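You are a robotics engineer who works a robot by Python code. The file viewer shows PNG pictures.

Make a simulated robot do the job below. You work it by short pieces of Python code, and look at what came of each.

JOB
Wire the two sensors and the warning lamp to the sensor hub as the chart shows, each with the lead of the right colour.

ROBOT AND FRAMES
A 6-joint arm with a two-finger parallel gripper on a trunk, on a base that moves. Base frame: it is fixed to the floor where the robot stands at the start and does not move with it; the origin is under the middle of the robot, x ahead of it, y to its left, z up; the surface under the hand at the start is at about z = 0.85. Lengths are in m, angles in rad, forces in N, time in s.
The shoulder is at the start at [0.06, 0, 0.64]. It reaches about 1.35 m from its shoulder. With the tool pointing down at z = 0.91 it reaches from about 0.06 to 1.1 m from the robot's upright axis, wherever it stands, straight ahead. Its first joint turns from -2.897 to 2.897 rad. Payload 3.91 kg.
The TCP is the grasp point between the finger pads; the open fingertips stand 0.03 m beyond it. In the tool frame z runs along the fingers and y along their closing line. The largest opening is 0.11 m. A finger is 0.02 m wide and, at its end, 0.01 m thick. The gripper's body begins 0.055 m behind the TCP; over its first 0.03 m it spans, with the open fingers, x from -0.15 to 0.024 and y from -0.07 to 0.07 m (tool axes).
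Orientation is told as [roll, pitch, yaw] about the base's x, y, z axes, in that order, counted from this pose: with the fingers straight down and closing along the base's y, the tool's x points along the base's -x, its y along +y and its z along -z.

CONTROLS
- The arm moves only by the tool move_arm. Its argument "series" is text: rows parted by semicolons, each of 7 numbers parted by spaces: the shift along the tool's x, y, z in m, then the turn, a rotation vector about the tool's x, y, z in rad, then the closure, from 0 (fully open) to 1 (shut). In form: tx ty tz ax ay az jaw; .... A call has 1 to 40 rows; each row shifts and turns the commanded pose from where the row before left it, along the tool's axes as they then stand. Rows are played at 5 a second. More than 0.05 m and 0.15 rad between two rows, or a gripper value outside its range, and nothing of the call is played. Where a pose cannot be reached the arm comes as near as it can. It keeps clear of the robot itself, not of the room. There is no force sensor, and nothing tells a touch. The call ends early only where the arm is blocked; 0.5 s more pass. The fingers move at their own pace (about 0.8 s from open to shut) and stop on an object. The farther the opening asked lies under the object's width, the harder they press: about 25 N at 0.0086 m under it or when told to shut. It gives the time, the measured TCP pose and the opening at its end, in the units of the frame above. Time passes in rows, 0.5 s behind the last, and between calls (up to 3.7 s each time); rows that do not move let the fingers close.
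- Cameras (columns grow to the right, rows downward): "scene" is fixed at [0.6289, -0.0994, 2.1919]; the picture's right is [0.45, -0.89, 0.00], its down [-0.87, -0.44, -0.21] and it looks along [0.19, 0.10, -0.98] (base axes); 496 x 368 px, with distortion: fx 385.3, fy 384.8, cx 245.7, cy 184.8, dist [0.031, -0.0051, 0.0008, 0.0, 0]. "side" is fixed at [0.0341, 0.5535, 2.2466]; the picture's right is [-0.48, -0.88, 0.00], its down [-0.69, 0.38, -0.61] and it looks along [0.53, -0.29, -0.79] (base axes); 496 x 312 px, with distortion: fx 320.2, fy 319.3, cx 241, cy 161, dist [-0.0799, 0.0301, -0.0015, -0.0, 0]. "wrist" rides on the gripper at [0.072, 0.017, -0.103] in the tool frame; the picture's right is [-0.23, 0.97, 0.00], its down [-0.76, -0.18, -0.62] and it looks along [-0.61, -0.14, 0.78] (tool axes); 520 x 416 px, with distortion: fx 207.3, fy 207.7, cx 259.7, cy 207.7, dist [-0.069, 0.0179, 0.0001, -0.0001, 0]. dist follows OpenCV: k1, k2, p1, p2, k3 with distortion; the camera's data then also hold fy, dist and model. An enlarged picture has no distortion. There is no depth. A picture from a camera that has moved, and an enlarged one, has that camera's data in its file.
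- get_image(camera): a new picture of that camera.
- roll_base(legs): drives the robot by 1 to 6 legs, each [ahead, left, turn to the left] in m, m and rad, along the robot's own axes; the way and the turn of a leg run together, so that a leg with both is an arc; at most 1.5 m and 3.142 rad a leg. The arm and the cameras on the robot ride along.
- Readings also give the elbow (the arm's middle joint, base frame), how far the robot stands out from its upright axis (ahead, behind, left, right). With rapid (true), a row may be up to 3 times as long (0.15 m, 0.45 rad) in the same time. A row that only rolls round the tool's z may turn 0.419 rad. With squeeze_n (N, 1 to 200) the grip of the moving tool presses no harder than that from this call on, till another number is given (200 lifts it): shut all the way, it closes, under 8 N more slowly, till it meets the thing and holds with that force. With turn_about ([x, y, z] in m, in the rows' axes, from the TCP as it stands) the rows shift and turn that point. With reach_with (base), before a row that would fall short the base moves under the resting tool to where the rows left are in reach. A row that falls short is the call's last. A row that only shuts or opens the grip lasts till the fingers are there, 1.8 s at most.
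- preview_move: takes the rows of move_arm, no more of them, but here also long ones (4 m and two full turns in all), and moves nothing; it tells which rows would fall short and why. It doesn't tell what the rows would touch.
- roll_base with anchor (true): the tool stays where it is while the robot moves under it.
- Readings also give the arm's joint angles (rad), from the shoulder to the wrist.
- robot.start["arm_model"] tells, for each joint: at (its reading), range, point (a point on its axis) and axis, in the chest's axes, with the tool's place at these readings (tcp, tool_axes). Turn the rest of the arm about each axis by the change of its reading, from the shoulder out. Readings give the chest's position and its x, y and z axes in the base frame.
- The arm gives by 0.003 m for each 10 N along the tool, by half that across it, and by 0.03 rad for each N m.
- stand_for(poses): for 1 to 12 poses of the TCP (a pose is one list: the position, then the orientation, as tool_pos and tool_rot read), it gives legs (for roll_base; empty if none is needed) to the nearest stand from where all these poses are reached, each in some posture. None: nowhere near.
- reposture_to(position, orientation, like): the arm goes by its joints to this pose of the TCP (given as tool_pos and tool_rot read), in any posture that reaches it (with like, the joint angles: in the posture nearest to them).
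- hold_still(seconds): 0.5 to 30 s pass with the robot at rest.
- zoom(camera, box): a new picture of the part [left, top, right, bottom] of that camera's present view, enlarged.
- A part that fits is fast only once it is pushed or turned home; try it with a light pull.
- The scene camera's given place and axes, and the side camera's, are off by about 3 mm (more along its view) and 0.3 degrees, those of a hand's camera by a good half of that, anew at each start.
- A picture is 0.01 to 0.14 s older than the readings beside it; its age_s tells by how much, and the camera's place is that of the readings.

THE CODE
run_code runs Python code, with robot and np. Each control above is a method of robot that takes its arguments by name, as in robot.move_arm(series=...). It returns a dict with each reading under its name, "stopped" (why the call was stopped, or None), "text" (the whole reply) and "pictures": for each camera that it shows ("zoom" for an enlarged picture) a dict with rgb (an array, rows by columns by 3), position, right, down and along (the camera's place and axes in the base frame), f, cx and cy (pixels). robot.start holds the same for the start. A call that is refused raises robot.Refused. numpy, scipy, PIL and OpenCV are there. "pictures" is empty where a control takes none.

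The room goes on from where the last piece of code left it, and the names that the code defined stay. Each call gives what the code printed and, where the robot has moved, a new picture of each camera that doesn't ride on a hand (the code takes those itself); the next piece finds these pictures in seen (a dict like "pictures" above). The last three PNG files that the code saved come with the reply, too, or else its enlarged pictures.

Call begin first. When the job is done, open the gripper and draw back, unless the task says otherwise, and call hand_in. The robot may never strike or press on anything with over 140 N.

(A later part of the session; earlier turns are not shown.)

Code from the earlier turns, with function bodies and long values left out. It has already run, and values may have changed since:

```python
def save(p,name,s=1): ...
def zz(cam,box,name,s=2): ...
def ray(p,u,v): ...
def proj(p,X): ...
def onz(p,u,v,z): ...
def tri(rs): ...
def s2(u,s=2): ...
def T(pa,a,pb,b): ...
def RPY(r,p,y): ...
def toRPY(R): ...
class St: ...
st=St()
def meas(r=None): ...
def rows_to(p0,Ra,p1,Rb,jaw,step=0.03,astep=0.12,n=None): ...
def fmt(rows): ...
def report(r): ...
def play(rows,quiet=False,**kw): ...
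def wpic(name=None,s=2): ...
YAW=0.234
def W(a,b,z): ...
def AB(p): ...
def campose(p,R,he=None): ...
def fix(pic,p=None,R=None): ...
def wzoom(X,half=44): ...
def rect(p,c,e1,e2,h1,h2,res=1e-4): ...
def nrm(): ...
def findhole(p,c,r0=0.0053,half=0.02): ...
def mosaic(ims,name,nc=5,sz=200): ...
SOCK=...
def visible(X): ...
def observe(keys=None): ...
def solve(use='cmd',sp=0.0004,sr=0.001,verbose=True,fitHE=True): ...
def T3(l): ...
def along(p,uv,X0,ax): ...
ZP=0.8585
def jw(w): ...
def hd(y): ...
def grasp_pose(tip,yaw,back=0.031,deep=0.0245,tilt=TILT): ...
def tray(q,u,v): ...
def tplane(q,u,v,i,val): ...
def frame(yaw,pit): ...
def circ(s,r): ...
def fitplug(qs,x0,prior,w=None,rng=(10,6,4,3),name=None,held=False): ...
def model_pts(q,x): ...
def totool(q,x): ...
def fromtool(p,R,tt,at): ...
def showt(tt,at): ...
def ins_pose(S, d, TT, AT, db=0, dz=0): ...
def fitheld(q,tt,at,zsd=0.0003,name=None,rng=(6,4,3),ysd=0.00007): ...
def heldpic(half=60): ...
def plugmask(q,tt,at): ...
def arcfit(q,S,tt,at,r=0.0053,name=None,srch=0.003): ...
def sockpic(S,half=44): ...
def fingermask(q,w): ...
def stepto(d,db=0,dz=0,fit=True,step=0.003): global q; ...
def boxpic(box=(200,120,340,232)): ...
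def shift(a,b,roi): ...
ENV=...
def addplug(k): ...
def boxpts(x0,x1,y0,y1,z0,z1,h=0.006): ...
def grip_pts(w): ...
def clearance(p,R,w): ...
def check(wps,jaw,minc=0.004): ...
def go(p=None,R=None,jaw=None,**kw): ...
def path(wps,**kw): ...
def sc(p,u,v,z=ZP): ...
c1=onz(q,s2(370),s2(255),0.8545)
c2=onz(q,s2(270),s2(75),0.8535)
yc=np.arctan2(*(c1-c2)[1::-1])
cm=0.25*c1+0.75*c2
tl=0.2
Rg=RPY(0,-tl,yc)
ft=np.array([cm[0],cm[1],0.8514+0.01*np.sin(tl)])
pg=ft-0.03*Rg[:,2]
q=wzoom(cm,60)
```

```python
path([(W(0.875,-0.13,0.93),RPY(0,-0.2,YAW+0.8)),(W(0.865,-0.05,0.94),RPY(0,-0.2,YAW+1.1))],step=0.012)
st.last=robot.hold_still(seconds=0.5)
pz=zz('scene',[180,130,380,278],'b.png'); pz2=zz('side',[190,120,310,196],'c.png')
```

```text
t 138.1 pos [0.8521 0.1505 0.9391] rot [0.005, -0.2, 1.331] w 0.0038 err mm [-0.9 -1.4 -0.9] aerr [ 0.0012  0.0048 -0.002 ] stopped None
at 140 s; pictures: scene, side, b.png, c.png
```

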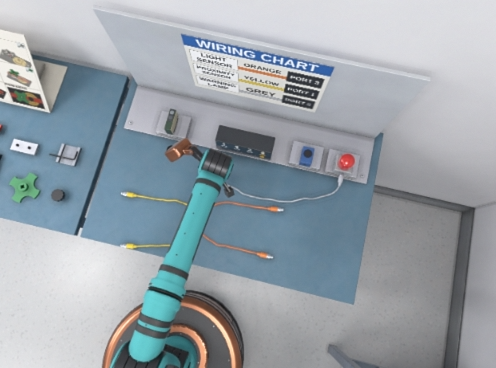

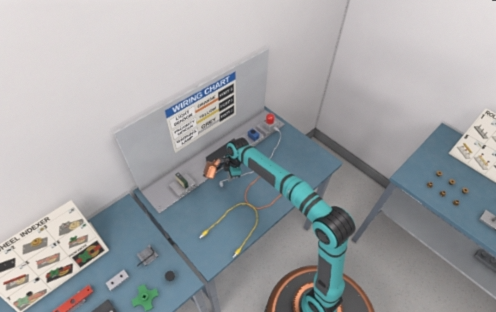

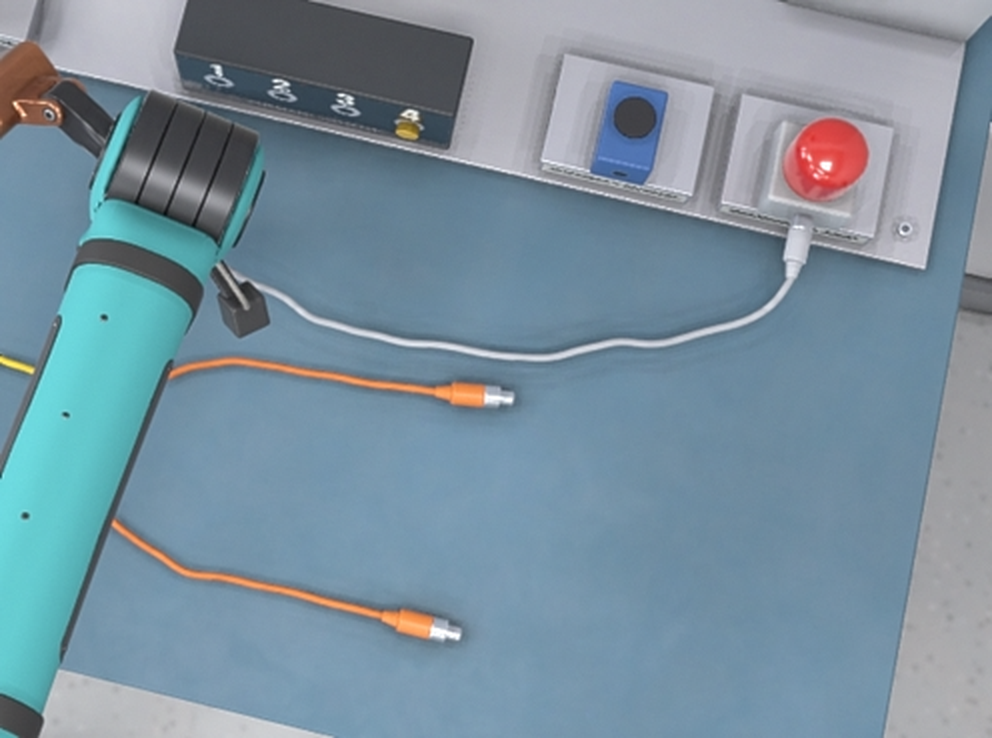

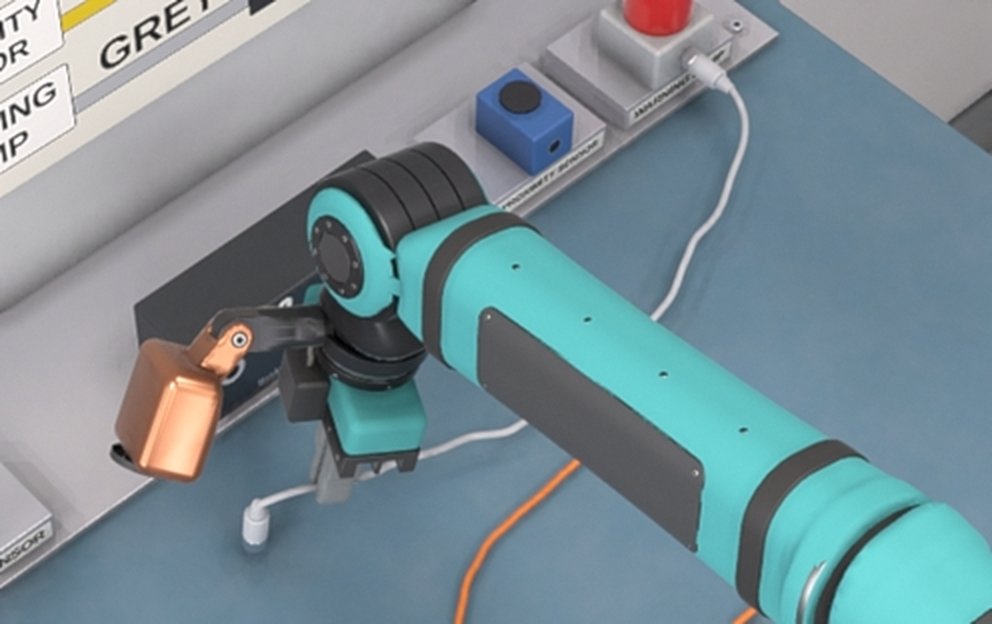

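```python
path([(W(0.875,-0.03,0.935),RPY(0,-0.2,YAW+1.0)),(W(0.858,-0.035,0.905),RPY(0,-0.2,YAW+0.9)),(W(0.842,-0.042,0.885),RPY(0,-0.2,YAW+0.85))],step=0.006)
st.last=robot.hold_still(seconds=0.5)
go(jaw=jw(0.03),n=2); go(st.p+[0,0,0.06],step=0.015); st.last=robot.hold_still(seconds=0.5)
pz2=zz('side',[190,120,310,196],'c.png'); wpic('a.png')
```

```text
t 146.5 pos [0.8293 0.1522 0.8853] rot [0.003, -0.199, 1.082] w 0.0038 err mm [ 0.5 -2.2  0.3] aerr [ 0.0005  0.0031 -0.0014] stopped None
t 147.8 pos [0.8295 0.1521 0.885 ] rot [0.003, -0.199, 1.082] w 0.0297 err mm [ 0.7 -2.3  0. ] aerr [ 0.0005  0.0031 -0.0014] stopped None
t 149.1 pos [0.8289 0.1524 0.9455] rot [0.003, -0.199, 1.082] w 0.0297 err mm [ 0.1 -2.   0.5] aerr [ 0.0005  0.0031 -0.0014] stopped None
at 151 s; pictures: scene, side, c.png, a.png
```

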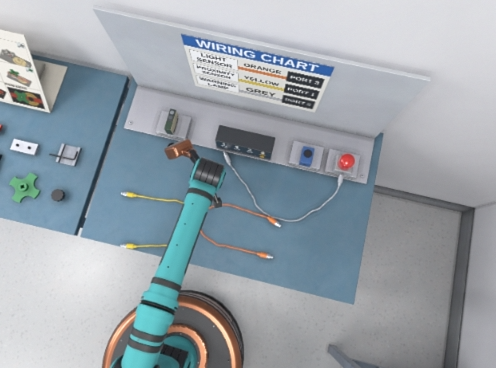

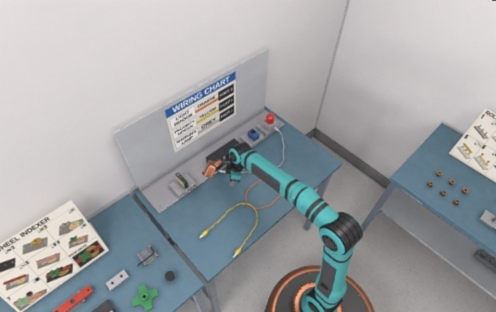

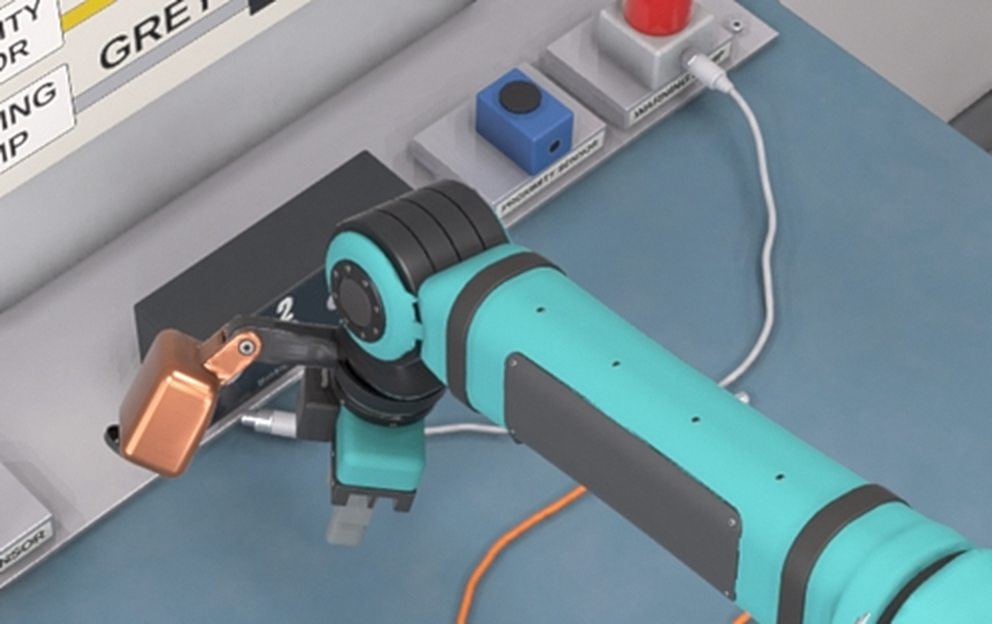

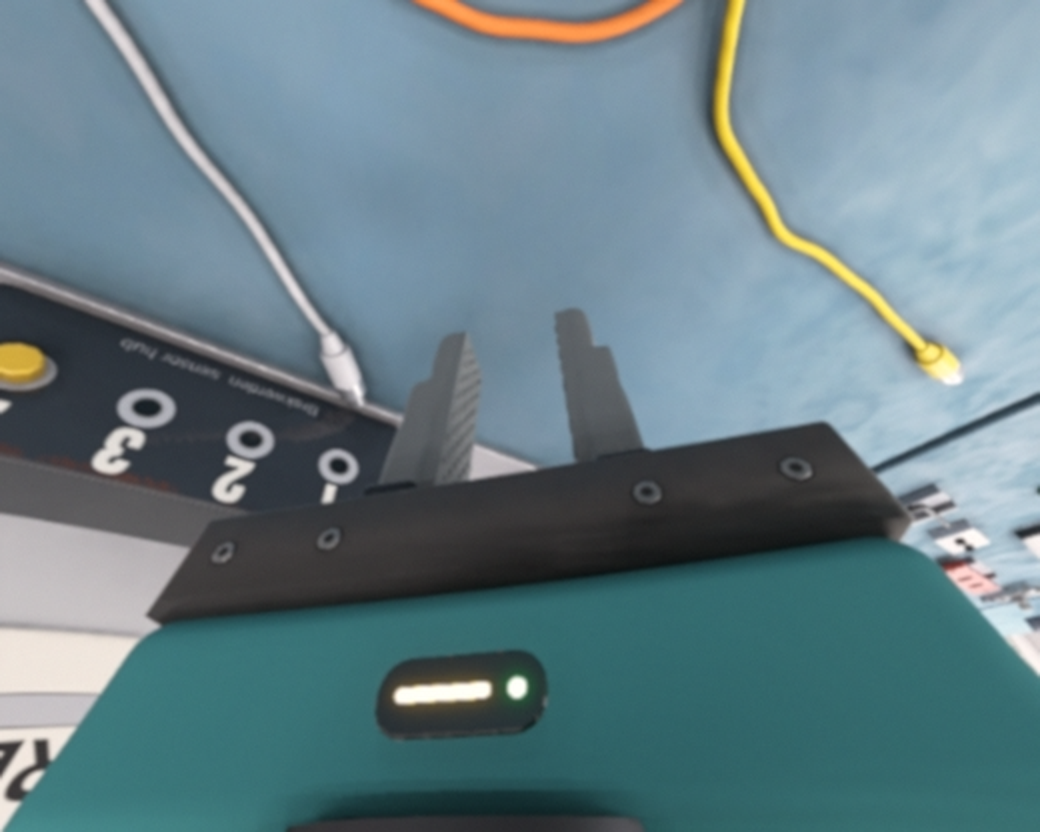

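```python
pz=zz('scene',[200,130,380,264],'b.png')
w=wpic(); wq=fix(w)
t1=onz(wq,s2(356),s2(400),ZP); b1=onz(wq,s2(329),s2(336),ZP); yw=np.arctan2(*(t1-b1)[1::-1]); print(AB(t1),AB(b1),yw-YAW)
go(W(0.90,-0.11,0.95),RPY(0,-0.25,yw),jaw=jw(0.06)); st.last=robot.hold_still(seconds=0.5)
q=wzoom(t1-0.04*hd(yw),65); save(q,'a.png',2)
```

```text
[ 0.9743 -0.0655  0.8585] [ 0.9336 -0.0943  0.8585] 0.6161279405916676
t 152.0 pos [0.9012 0.0997 0.9506] rot [0.007, -0.251, 0.85] w 0.0599 err mm [ 0.2 -2.   0.6] aerr [0.0052 0.0044 0.0016] stopped None
at 152 s; pictures: scene, side, b.png, a.png
```

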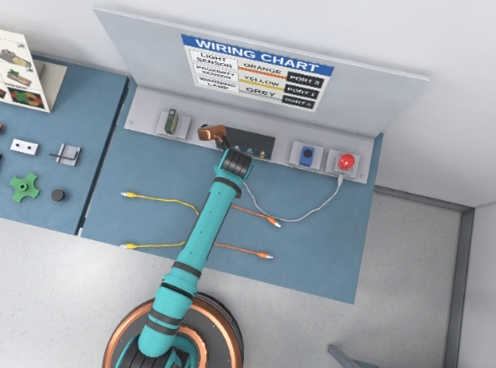

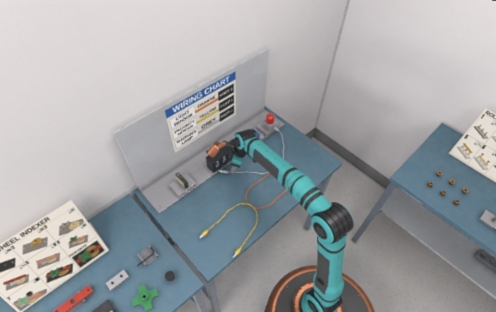

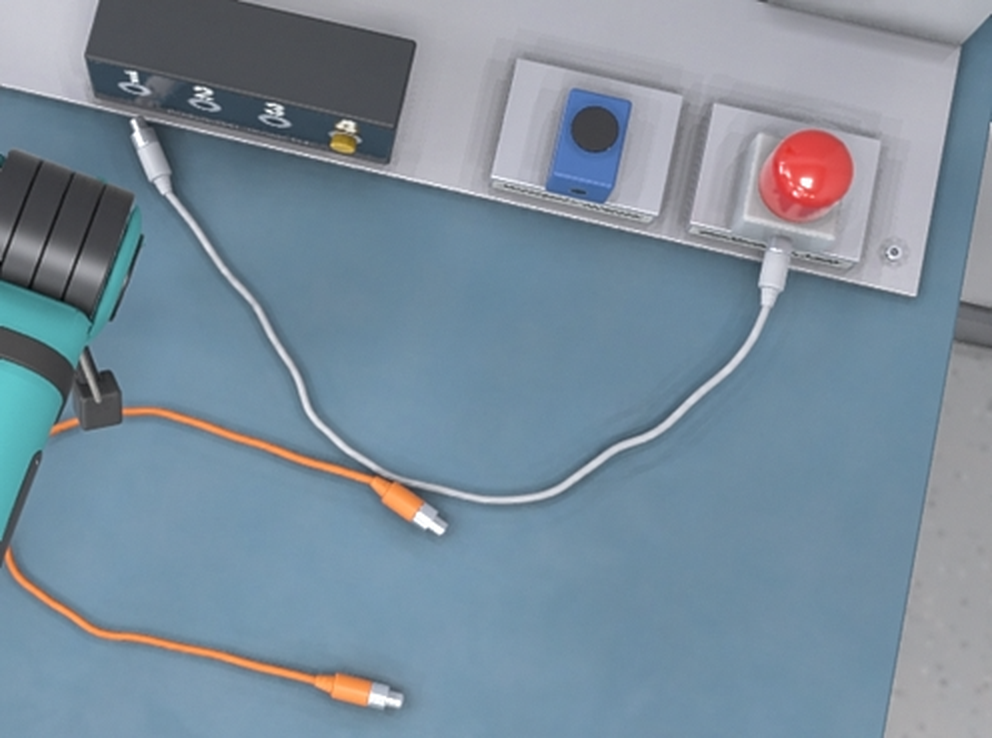

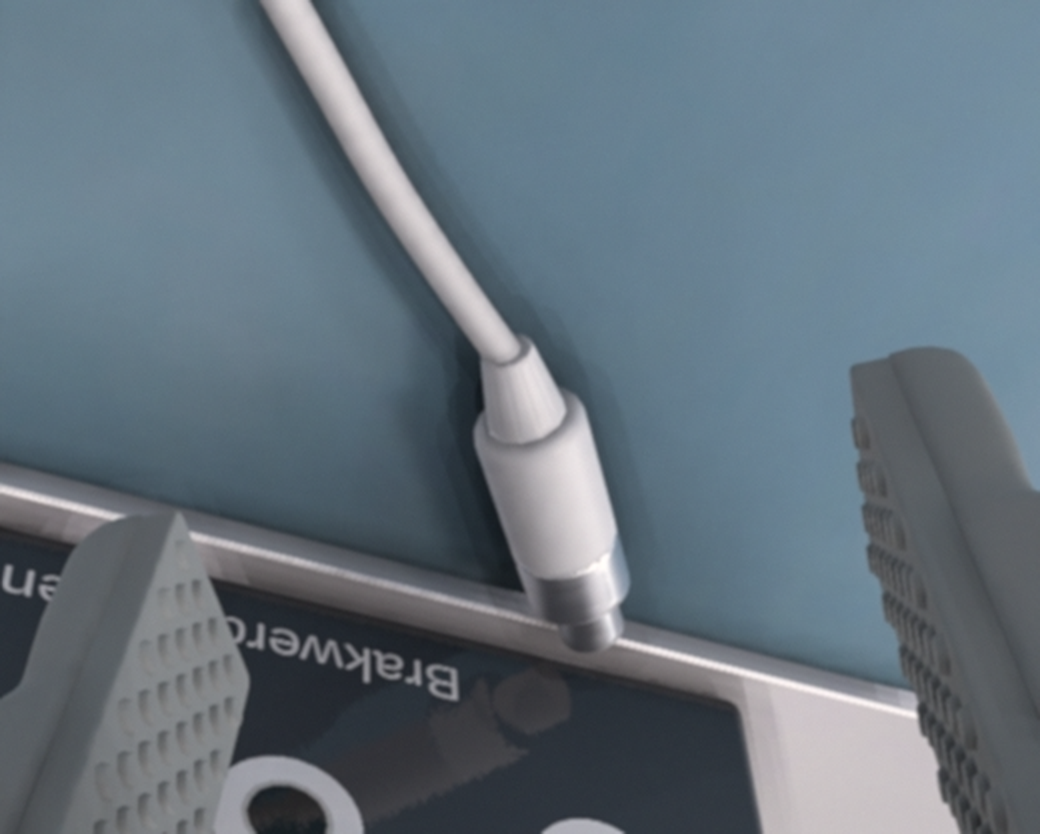

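```python
for uv in[(213,520),(828,422),(150,615),(910,520)]: print(uv,tplane(wq,*uv,2,-0.055)*1e3, tplane(wq,*uv,0,0.024)*1e3)
t1=onz(q,s2(594),s2(628),0.86); b1=onz(q,s2(507),s2(352),ZP); yw=np.arctan2(*(t1-b1)[1::-1])
free=lambda x:np.array([(x[2]-np.sin(x[4])*0.03-ZP-0.0005)/0.001,x[4]/0.06])
xx,e,n=fitplug([q],[*t1,yw,0.02],free,w=0.06,name='a.png'); print(AB(xx[:3]),xx[3]-YAW,xx[4],e,n)
def grasp_pose(x,back=0.031,tilt=0.1,gap=0.0013):
    R=RPY(0,-tilt,x[3]); G=x[:3]-back*frame(x[3],x[4])[:,0]
    deep=(G[2]-(0.8505+gap+0.01*np.sin(tilt)))/np.cos(tilt)
    return G-R[:,2]*(0.03-deep),R
for tl in(0.2,0.3,0.4):
  for bk in (0.032,0.036):
    p_,R_=grasp_pose(xx,bk,tl); print(tl,bk,{k:round(v*1e3,1) for k,v in clearance(p_,R_,0.026).items() if v<0.02})
# plate edge and hub corner
print(AB(onz(q,s2(400),s2(553),0.8505)),AB(onz(q,s2(800),s2(668),0.8505)))
```

```text
(213, 520) [ 21.2535 -57.9384 -55.    ] [ 24.     -53.8638 -57.6935]
(828, 422) [ 20.8157  56.3785 -55.    ] [ 24.      53.949  -58.0962]
(150, 615) [ -11.4105 -105.8355  -55.    ] [ 24.     -53.541  -76.1264]
(910, 520) [-11.532   80.2664 -55.    ] [ 24.      53.4942 -76.168 ]
[ 0.9753 -0.064   0.8589] 0.6239415946611209 -0.020460209138894566 0.3295190814120986 113
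0.2 0.032 {'fing/table': np.float64(1.3), 'fing/plate': np.float64(-1.2), 'fing/hub': np.float64(6.9), 'body/hub': np.float64(-5.2)}
0.2 0.036 {'fing/table': np.float64(1.3), 'fing/plate': np.float64(1.6), 'fing/hub': np.float64(10.2), 'body/hub': np.float64(-3.5)}
0.3 0.032 {'fing/table': np.float64(1.3), 'fing/plate': np.float64(0.7), 'fing/hub': np.float64(8.3), 'body/hub': np.float64(-2.9)}
0.3 0.036 {'fing/table': np.float64(1.3), 'fing/plate': np.float64(1.6), 'fing/hub': np.float64(11.5), 'body/hub': np.float64(-2.4)}
0.4 0.032 {'fing/table': np.float64(1.3), 'fing/plate': np.float64(2.3), 'fing/hub': np.float64(8.4), 'body/hub': np.float64(0.1)}
0.4 0.036 {'fing/table': np.float64(1.3), 'fing/plate': np.float64(3.1), 'fing/hub': np.float64(11.6), 'body/hub': np.float64(0.1)}
[ 0.977  -0.095   0.8505] [ 0.9797 -0.0227  0.8505]
at 152 s; pictures: a.png
```

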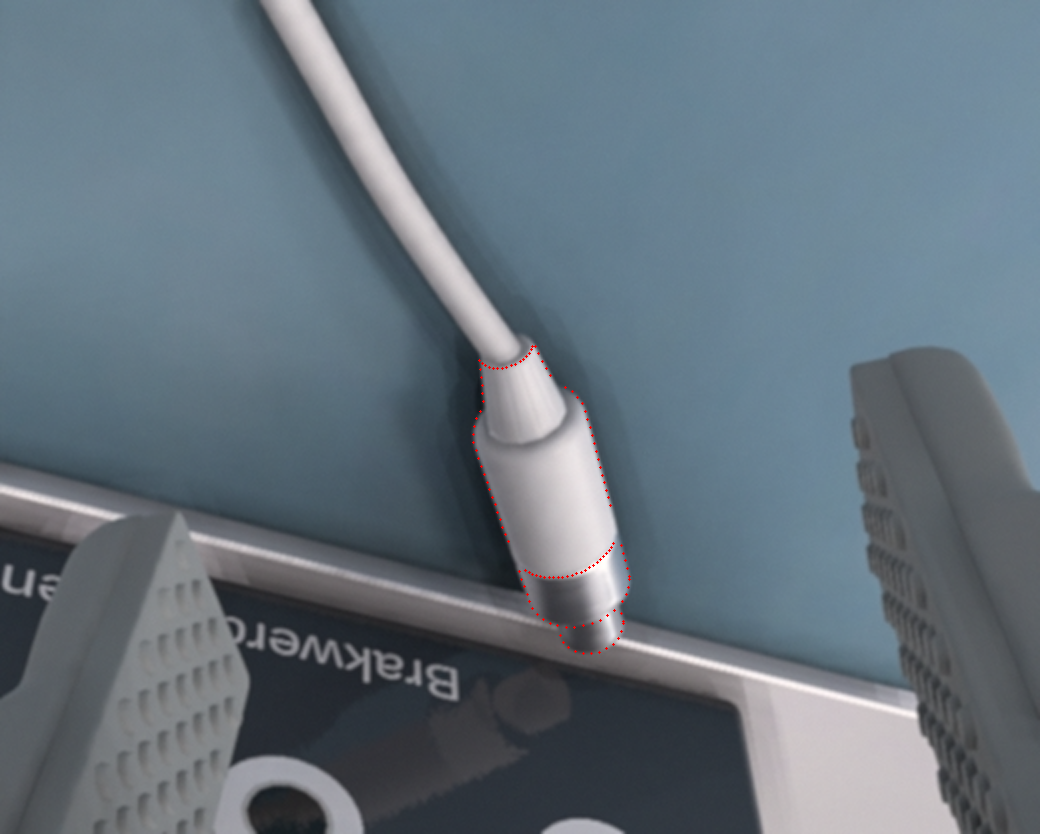

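```python
ENV['plate']=(0.973,1.16,-0.59,0.34,0.85,0.857); ENV['hub']=(0.980,1.042,-0.236,-0.030,0.85,0.9425)
REST=np.vstack([boxpts(-0.15,-0.06,-0.06,0.06,-0.15,-0.055,0.012),boxpts(-0.06,-0.026,-0.04,0.04,-0.15,-0.07,0.012),boxpts(0.05,0.1,-0.005,0.04,-0.135,-0.085,0.012)])
def grip_pts(w):
    F=np.vstack([boxpts(-0.01,0.01,w/2,w/2+0.01,0.012,0.03),boxpts(-0.011,0.011,w/2,w/2+0.016,-0.055,0.012)])
    hy=max(0.059,w/2+0.017)
    return np.vstack([F,F*[1,-1,1]]),np.vstack([REST,boxpts(-0.025,0.025,-hy,hy,-0.13,-0.055,0.008)])
gp,gR=grasp_pose(xx,0.033,0.4); print({k:round(v*1e3,1) for k,v in clearance(gp,gR,0.028).items() if v<0.02})
go(gp-0.05*gR[:,2],gR,jaw=jw(0.028)); go(gp-0.012*gR[:,2],step=0.01); st.last=robot.hold_still(seconds=0.5); report(st.last)
q=wzoom(xx[:3]-0.03*hd(xx[3]),60)
x2,e,n=fitplug([q],xx,free,w=0.028,name='a.png'); print(AB(x2[:3]),x2[3]-YAW,x2[4],e,n, showt(*totool(q,x2)))
```

```text
{'fing/table': np.float64(1.3), 'fing/plate': np.float64(3.1), 'fing/hub': np.float64(8.6), 'body/hub': np.float64(4.0)}
t 153.3 pos [0.9213 0.1146 0.9298] rot [0.001, -0.395, 0.862] w 0.0278 err mm [-1.4 -2.   0.4] aerr [-0.0032  0.004   0.0044] stopped None
t 154.6 pos [0.9318 0.1256 0.8935] rot [-0.001, -0.395, 0.862] w 0.0278 err mm [-0.6 -2.2 -0.9] aerr [-0.0044  0.0026  0.0037] stopped None
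t 155.1 pos [0.9318 0.1256 0.8936] rot [-0.001, -0.395, 0.862] w 0.0278 err mm [-0.6 -2.2 -0.8] aerr [-0.0044  0.0026  0.0037] stopped None
[ 0.9761 -0.0633  0.8597] 0.6238400897586962 0.017286022062768407 0.39577174954060573 147 tip [-31.39   0.14  50.88] mm axis [-0.9277 -0.0001  0.3734] graspz 38.24
at 155 s; pictures: scene, side, a.png
```

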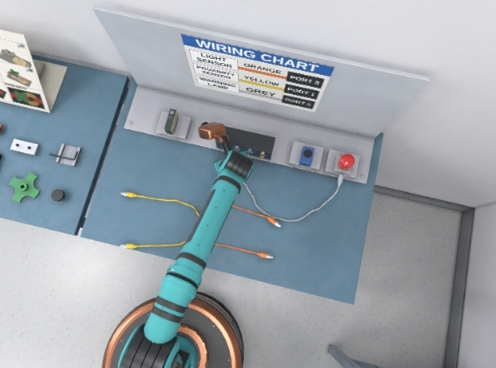

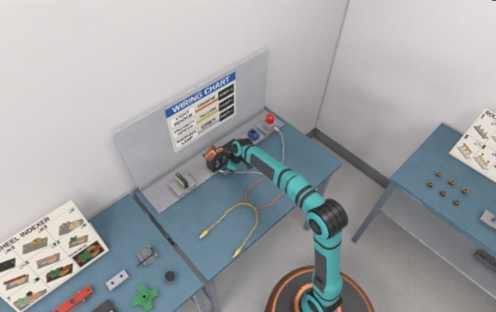

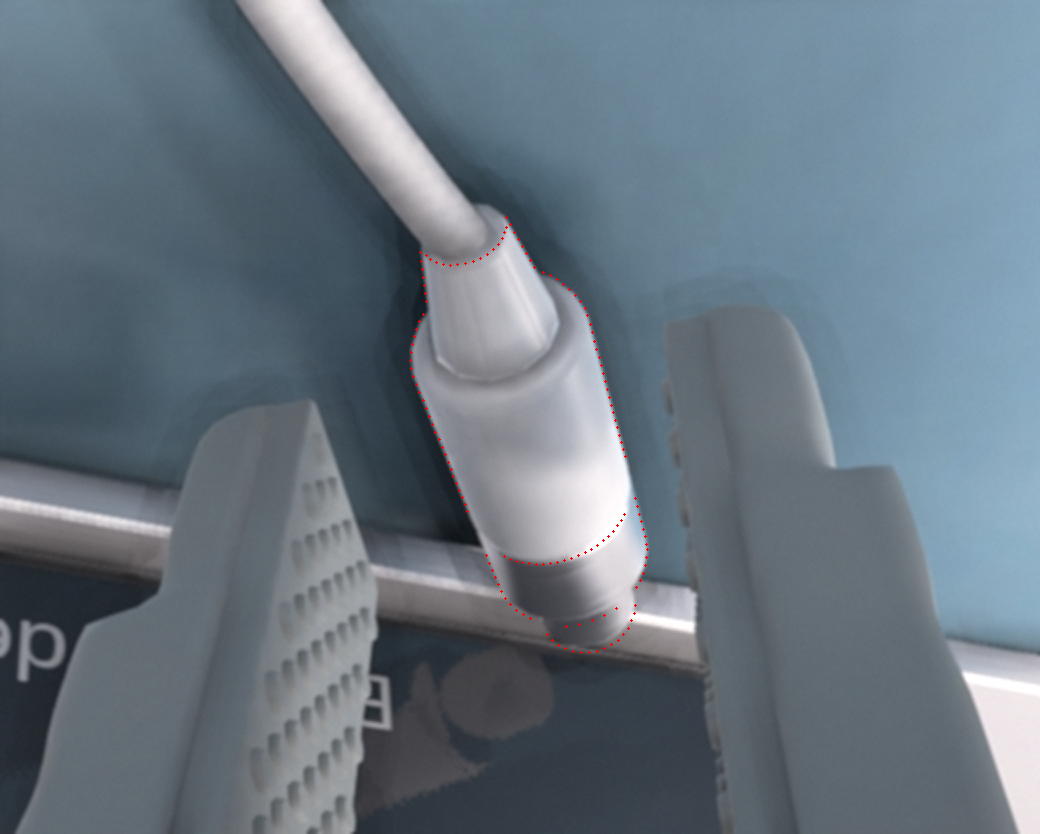

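```python
go(gp+gR@np.array([0,0.0006,0]),step=0.004); st.last=robot.hold_still(seconds=0.5); report(st.last)
q0=heldpic()
go(jaw=jw(0.019)); go(jaw=1.0); st.last=robot.hold_still(seconds=0.5); report(st.last)
q1=heldpic()
go(st.p+W(-0.012,-0.003,0.008),step=0.004)
go(W(0.885,-0.105,0.925),RPY(0,-0.4,YAW),step=0.01); st.last=robot.hold_still(seconds=0.5); report(st.last)
q2=heldpic()
x0_,e,n=fitplug([q0],xx,free,w=0.028,name='a.png',rng=(8,5,3,2)); tt0,at0=totool(q0,x0_); print(showt(tt0,at0),x0_[4],e,n)
fitheld(q1,tt0,at0,name='b.png'); TT,AT=fitheld(q2,tt0,at0,name='c.png')
```

```text
t 156.2 pos [0.9347 0.1296 0.8835] rot [-0.001, -0.395, 0.862] w 0.0278 err mm [-0.3 -2.1  0.2] aerr [-0.0044  0.0026  0.0037] stopped None
t 156.7 pos [0.9346 0.1295 0.8836] rot [-0.001, -0.395, 0.862] w 0.0278 err mm [-0.4 -2.2  0.3] aerr [-0.0044  0.0026  0.0037] stopped None
t 157.0 pos [0.9343 0.1292 0.8834] rot [-0.004, -0.4, 0.863] w 0.0188 err mm [-0.7 -2.5  0.1] aerr [-0.0024 -0.0028  0.0035] stopped None
t 157.6 pos [0.9349 0.1297 0.8821] rot [-0.002, -0.4, 0.863] w 0.0142 err mm [-0.1 -2.  -1.2] aerr [-0.0012 -0.0014  0.0043] stopped None
t 158.1 pos [0.9349 0.1297 0.8821] rot [-0.002, -0.4, 0.863] w 0.0142 err mm [-0.1 -2.  -1.2] aerr [-0.0012 -0.0014  0.0043] stopped None
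t 159.3 pos [0.9242 0.123  0.8924] rot [-0.002, -0.4, 0.863] w 0.0142 err mm [ 0.2 -3.   1.1] aerr [-0.0012 -0.0014  0.0043] stopped None
t 161.0 pos [0.8847 0.1019 0.9253] rot [-0.001, -0.396, 0.236] w 0.0142 err mm [-0.5 -1.2  0.3] aerr [-0.0018  0.0037  0.0016] stopped None
t 161.5 pos [0.8846 0.1017 0.9254] rot [-0.003, -0.396, 0.238] w 0.0142 err mm [-0.6 -1.4  0.4] aerr [-0.0036  0.0032  0.0028] stopped None
tip [-30.94  -0.85  39.07] mm axis [-0.9254 -0.0003  0.379 ] graspz 26.40 0.01132940275316934 0.32773645562150455 135
held tip [-31.77  -0.65  39.54] mm axis [-0.9251 -0.0005  0.3797] graspz 26.49 0.51 65
held tip [-31.77  -0.65  39.83] mm axis [-0.9214  0.0002  0.3886] graspz 26.43 0.44 62
at 161 s; pictures: scene, side, a.png, b.png, c.png
```

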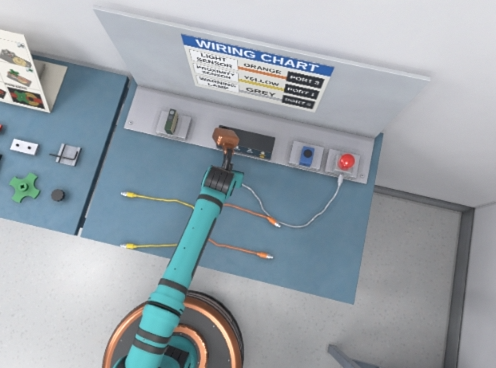

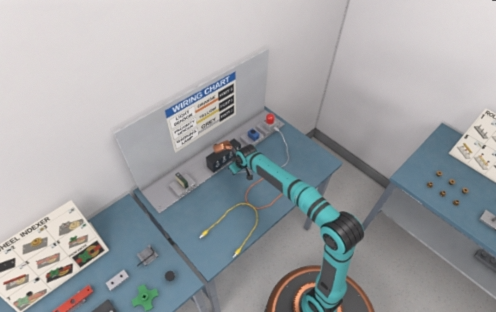

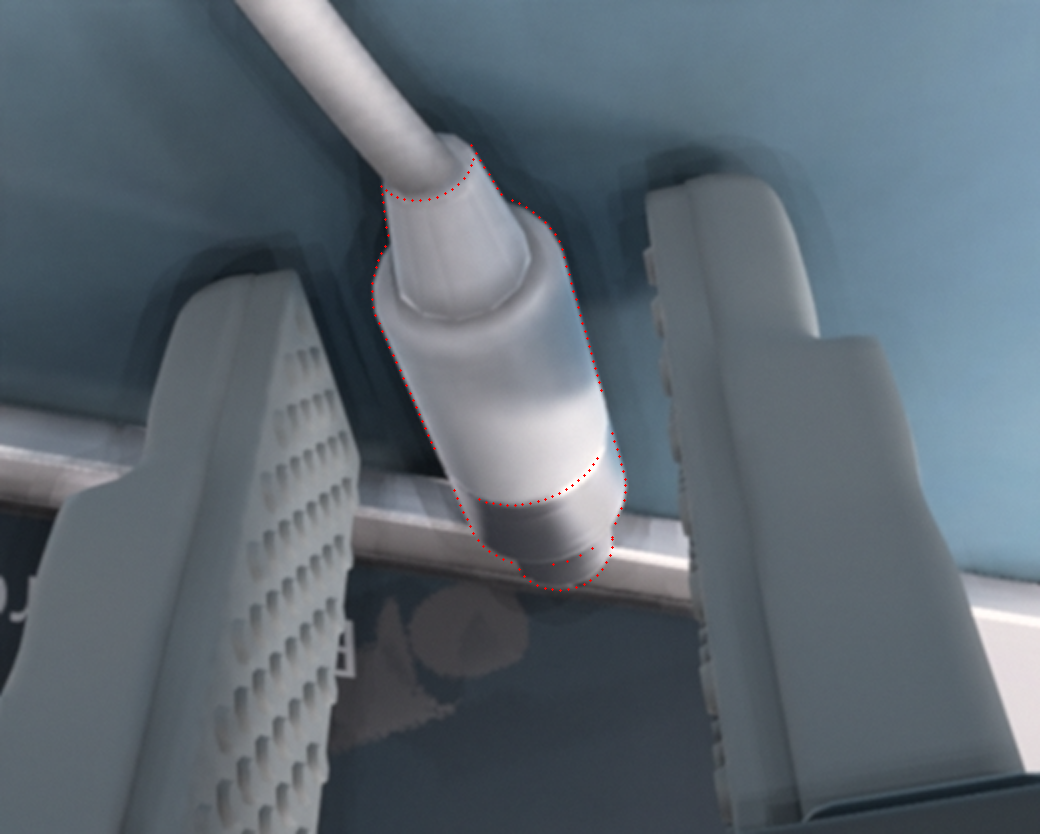

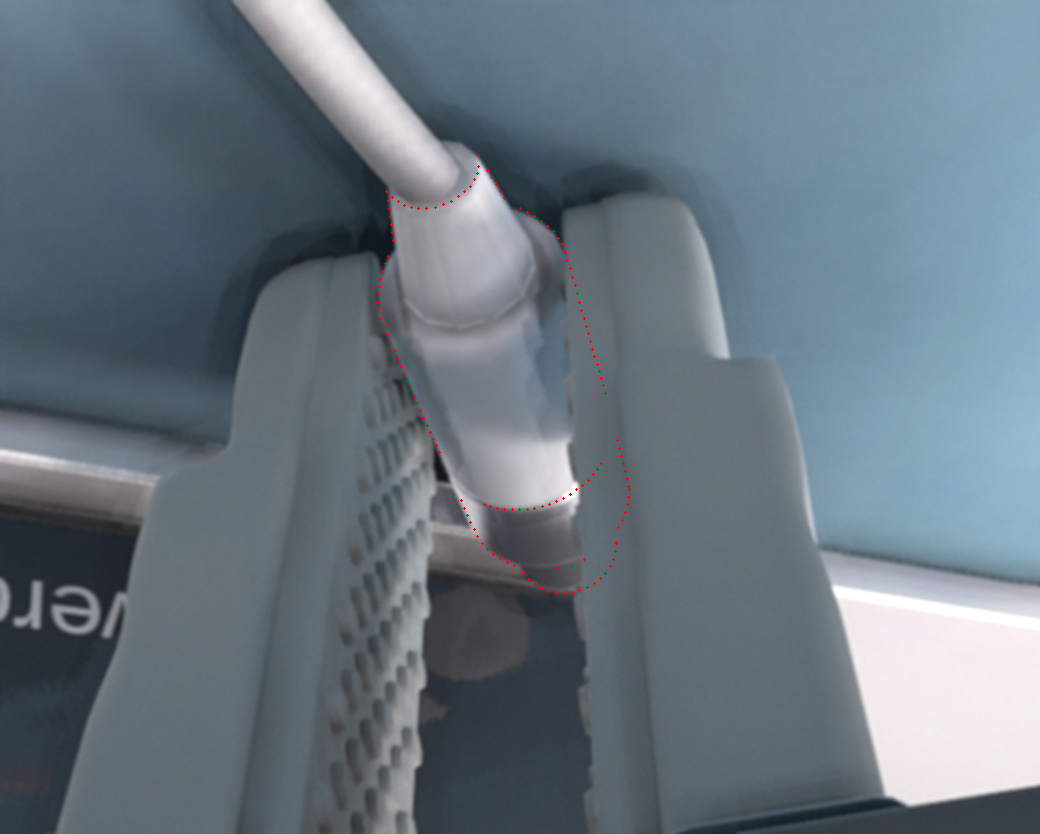

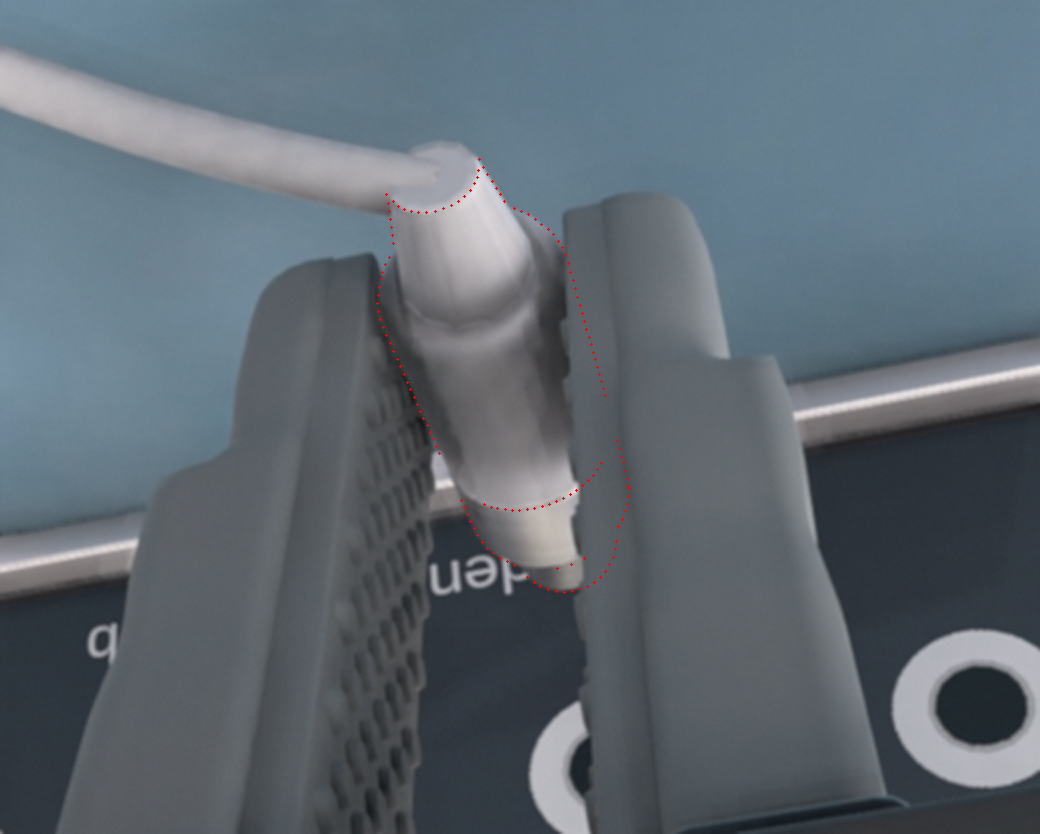

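```python
def locate(keys,target):
    rs=[];ims=[]
    for k in keys:
        q=wzoom(SOCK[k]); X,r,res,sc_,im=findhole(q,SOCK[k]); o=q['position']; rs.append((k,o,(X-o)/np.linalg.norm(X-o))); ims.append(im); print('  ',k,AB(X),'r %.2f res %.2f'%(r*1e3,res*1e3))
    D,e=tri([(o-(SOCK[k]-SOCK[target]),d) for k,o,d in rs]); print('->',target,AB(D),e); return D,ims
S=SOCK['p2'].copy(); p_,R_=ins_pose(S,-0.015,TT,AT,db=0.008); go(p_,R_,step=0.01); st.last=robot.hold_still(seconds=0.5); report(st.last)
D,ims=locate(['p1','p3'],'p2')
q=sockpic(D); X,im=arcfit(q,D,TT,AT); save(q,'b.png',2)
mosaic(ims+[im],'a.png',3,330)
qh=heldpic(); fitheld(qh,TT,AT)
pz=zz('scene',[200,130,380,264],'c.png')
```

```text
t 162.7 pos [0.918  0.1128 0.9256] rot [-0.003, -0.396, 0.238] w 0.0142 err mm [-1.1 -1.5  0.1] aerr [-0.0034  0.0024  0.0048] stopped None
t 163.3 pos [0.9178 0.1128 0.9255] rot [-0.003, -0.396, 0.238] w 0.0142 err mm [-1.3 -1.5  0. ] aerr [-0.0034  0.0024  0.0048] stopped None
   p1 [ 0.9803 -0.0637  0.9019] r 5.33 res 0.06
   p3 [ 0.9803 -0.1464  0.8916] r 5.53 res 0.52
-> p2 [ 0.9988 -0.1068  0.8861] [0.005, 0.005]
hole [ 0.9988 -0.1102  0.8892] n 44 rfree 5.05 tip-hole mm [-33.47   7.57  11.9 ]
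held tip [-31.95  -0.65  39.48] mm axis [-0.9259  0.0003  0.3777] graspz 26.44 0.52 63
at 163 s; pictures: scene, side, b.png, a.png, c.png
```

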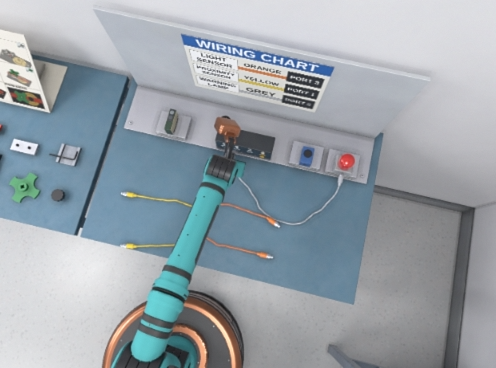

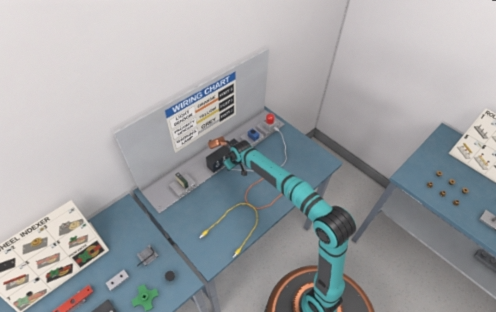

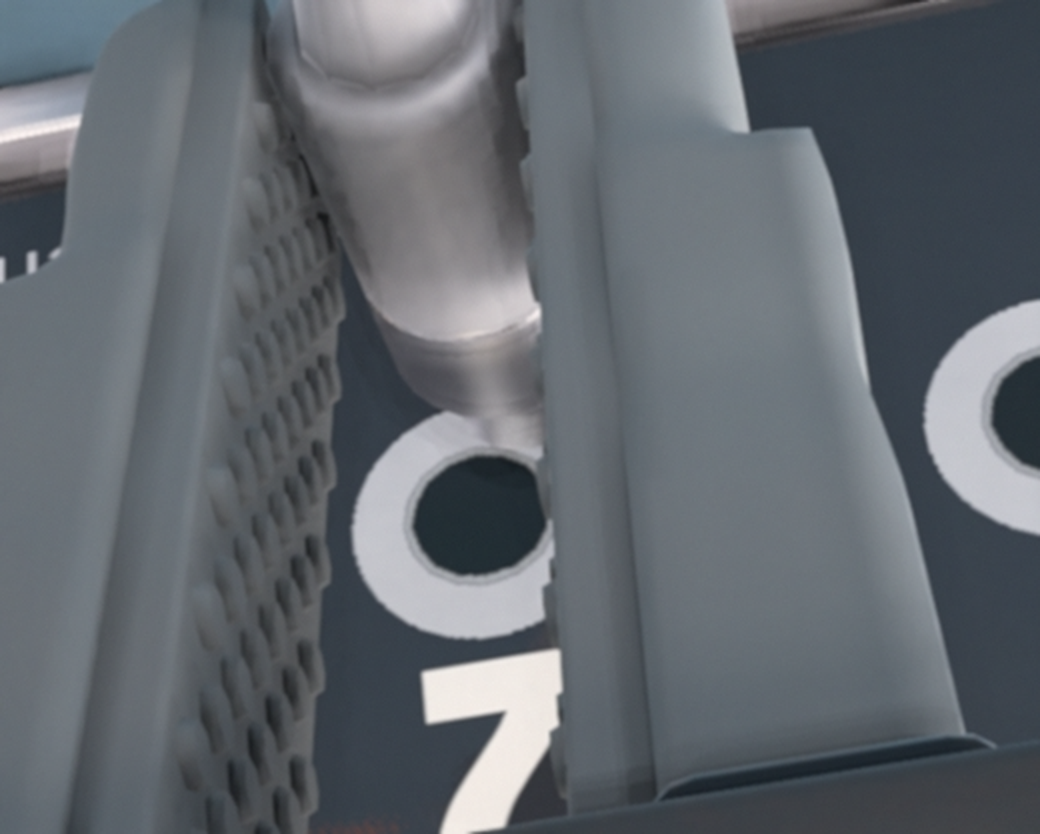

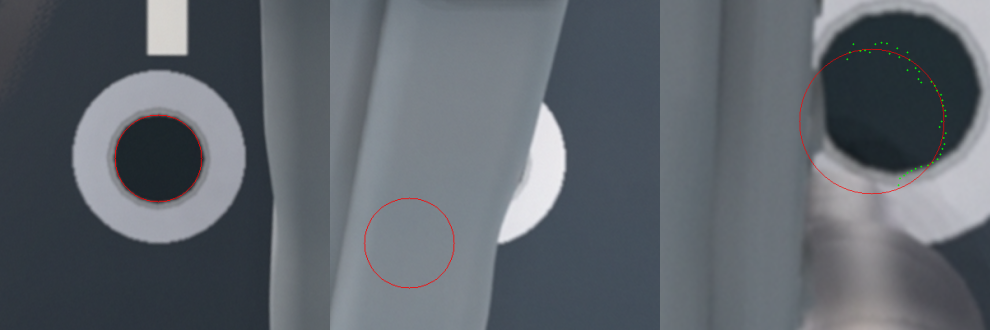

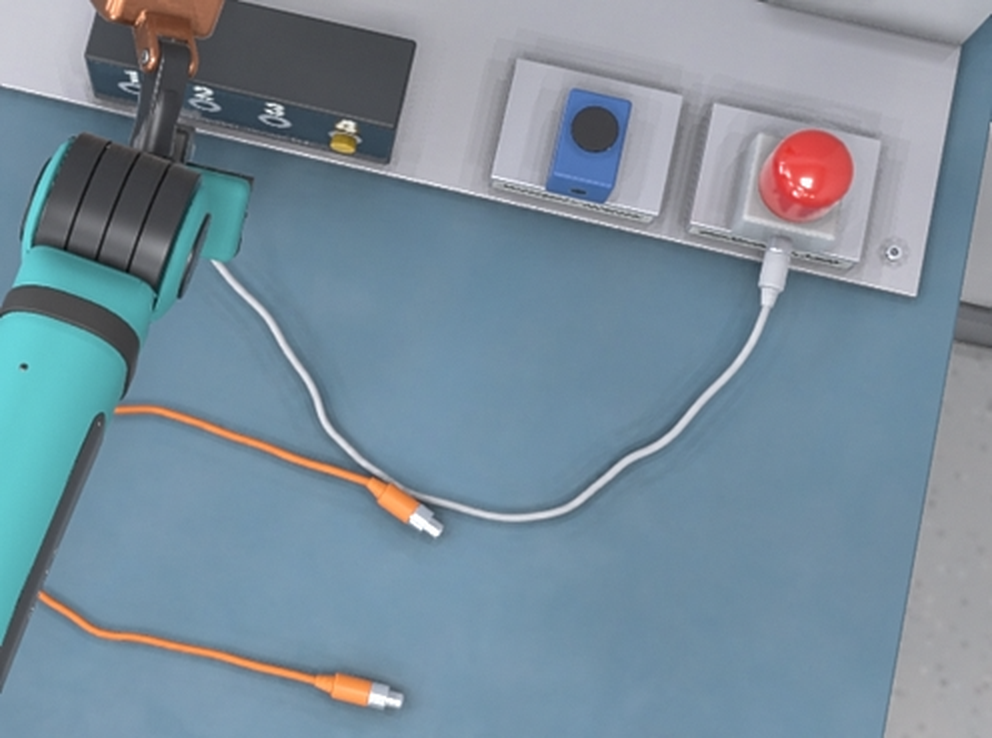

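```python
p_,R_=ins_pose(S,-0.012,TT,AT,db=-0.004); go(p_,R_,step=0.01); st.last=robot.hold_still(seconds=0.5); report(st.last)
D,ims=locate(['p1','p3'],'p2')
mosaic(ims,'a.png',2,330)
```

```text
t 164.1 pos [0.9227 0.1016 0.9262] rot [-0.001, -0.396, 0.238] w 0.0142 err mm [-2.1 -1.7  0.7] aerr [-0.0016  0.0029  0.0056] stopped None
t 164.6 pos [0.9227 0.1017 0.9264] rot [-0.003, -0.396, 0.238] w 0.0142 err mm [-2.1 -1.6  0.9] aerr [-0.0034  0.0024  0.0048] stopped None
   p1 [ 0.9803 -0.0636  0.9019] r 5.32 res 0.06
   p3 [ 0.9803 -0.1584  0.898 ] r 5.53 res 0.49
-> p2 [ 0.9762 -0.1104  0.9024] [0.0016, 0.0016]
at 165 s; pictures: scene, side, a.png
```

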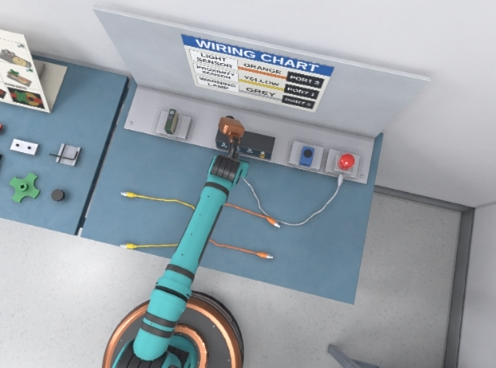

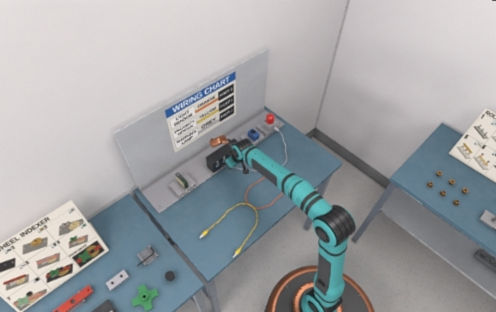

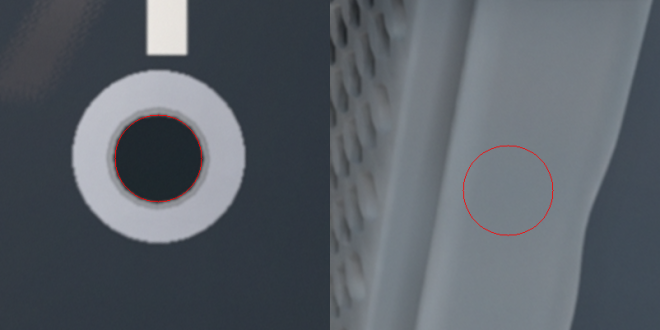

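```python
p_,R_=ins_pose(S,-0.012,TT,AT,db=0.018); go(p_,R_,step=0.01); st.last=robot.hold_still(seconds=0.5); report(st.last)
D,ims=locate(['p1','p2','p3'],'p2')
mosaic(ims,'a.png',3,330)
```

```text
t 165.7 pos [0.9197 0.1229 0.9245] rot [-0.003, -0.396, 0.238] w 0.0142 err mm [ 0.  -1.8 -1. ] aerr [-0.0034  0.0024  0.0048] stopped None
t 166.2 pos [0.9197 0.1229 0.9245] rot [-0.003, -0.396, 0.238] w 0.0142 err mm [ 0.  -1.8 -1. ] aerr [-0.0034  0.0024  0.0048] stopped None
   p1 [ 0.9803 -0.0628  0.902 ] r 5.25 res 0.28
   p2 [ 0.9803 -0.1084  0.9018] r 5.18 res 0.38
   p3 [ 0.9803 -0.1545  0.9016] r 5.34 res 0.05
-> p2 [ 0.9816 -0.1088  0.9011] [0.0002, 0.0002, 0.0002]
at 166 s; pictures: scene, side, a.png
```

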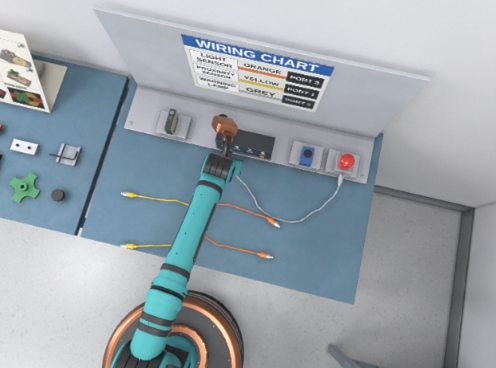

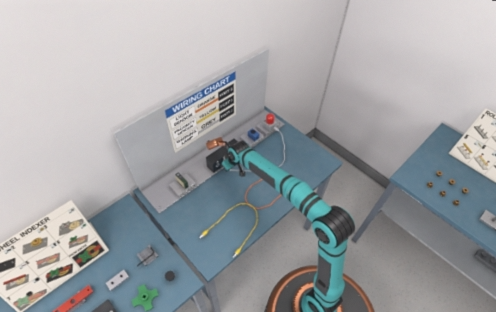

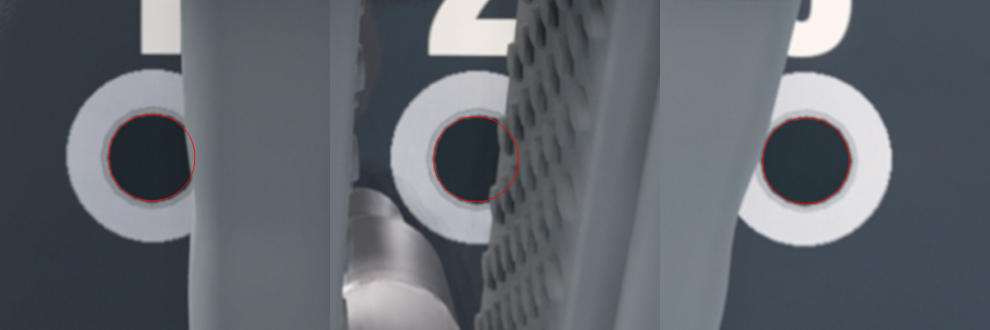

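```python
S=D.copy(); ims=[]
X=stepto(-0.010,0.005,step=0.006); X=stepto(-0.006); S[:]=X; X=stepto(-0.003)
mosaic(ims,'a.png',3,330); save(q,'b.png',2)
```

```text
d -10.0 meas-cmd [-0.6 -1.1 -0.7] [-0.003, -0.396, 0.238] 0.0142
hole [ 0.9816 -0.1099  0.9017] n 52 rfree 5.34 tip-hole mm [-10.     6.09  -0.64]
d -6.0 meas-cmd [-1.4 -1.8 -0.2] [-0.003, -0.396, 0.238] 0.0142
hole [ 0.9816 -0.1091  0.9015] n 20 rfree 5.37 tip-hole mm [-6.    0.23 -0.4 ]
d -3.0 meas-cmd [-1.2 -1.3  0.2] [-0.003, -0.396, 0.238] 0.0142
hole [ 0.9816 -0.1087  0.9009] n 11 rfree 5.50 tip-hole mm [-3.   -0.39  0.58]
at 170 s; pictures: scene, side, a.png, b.png
```

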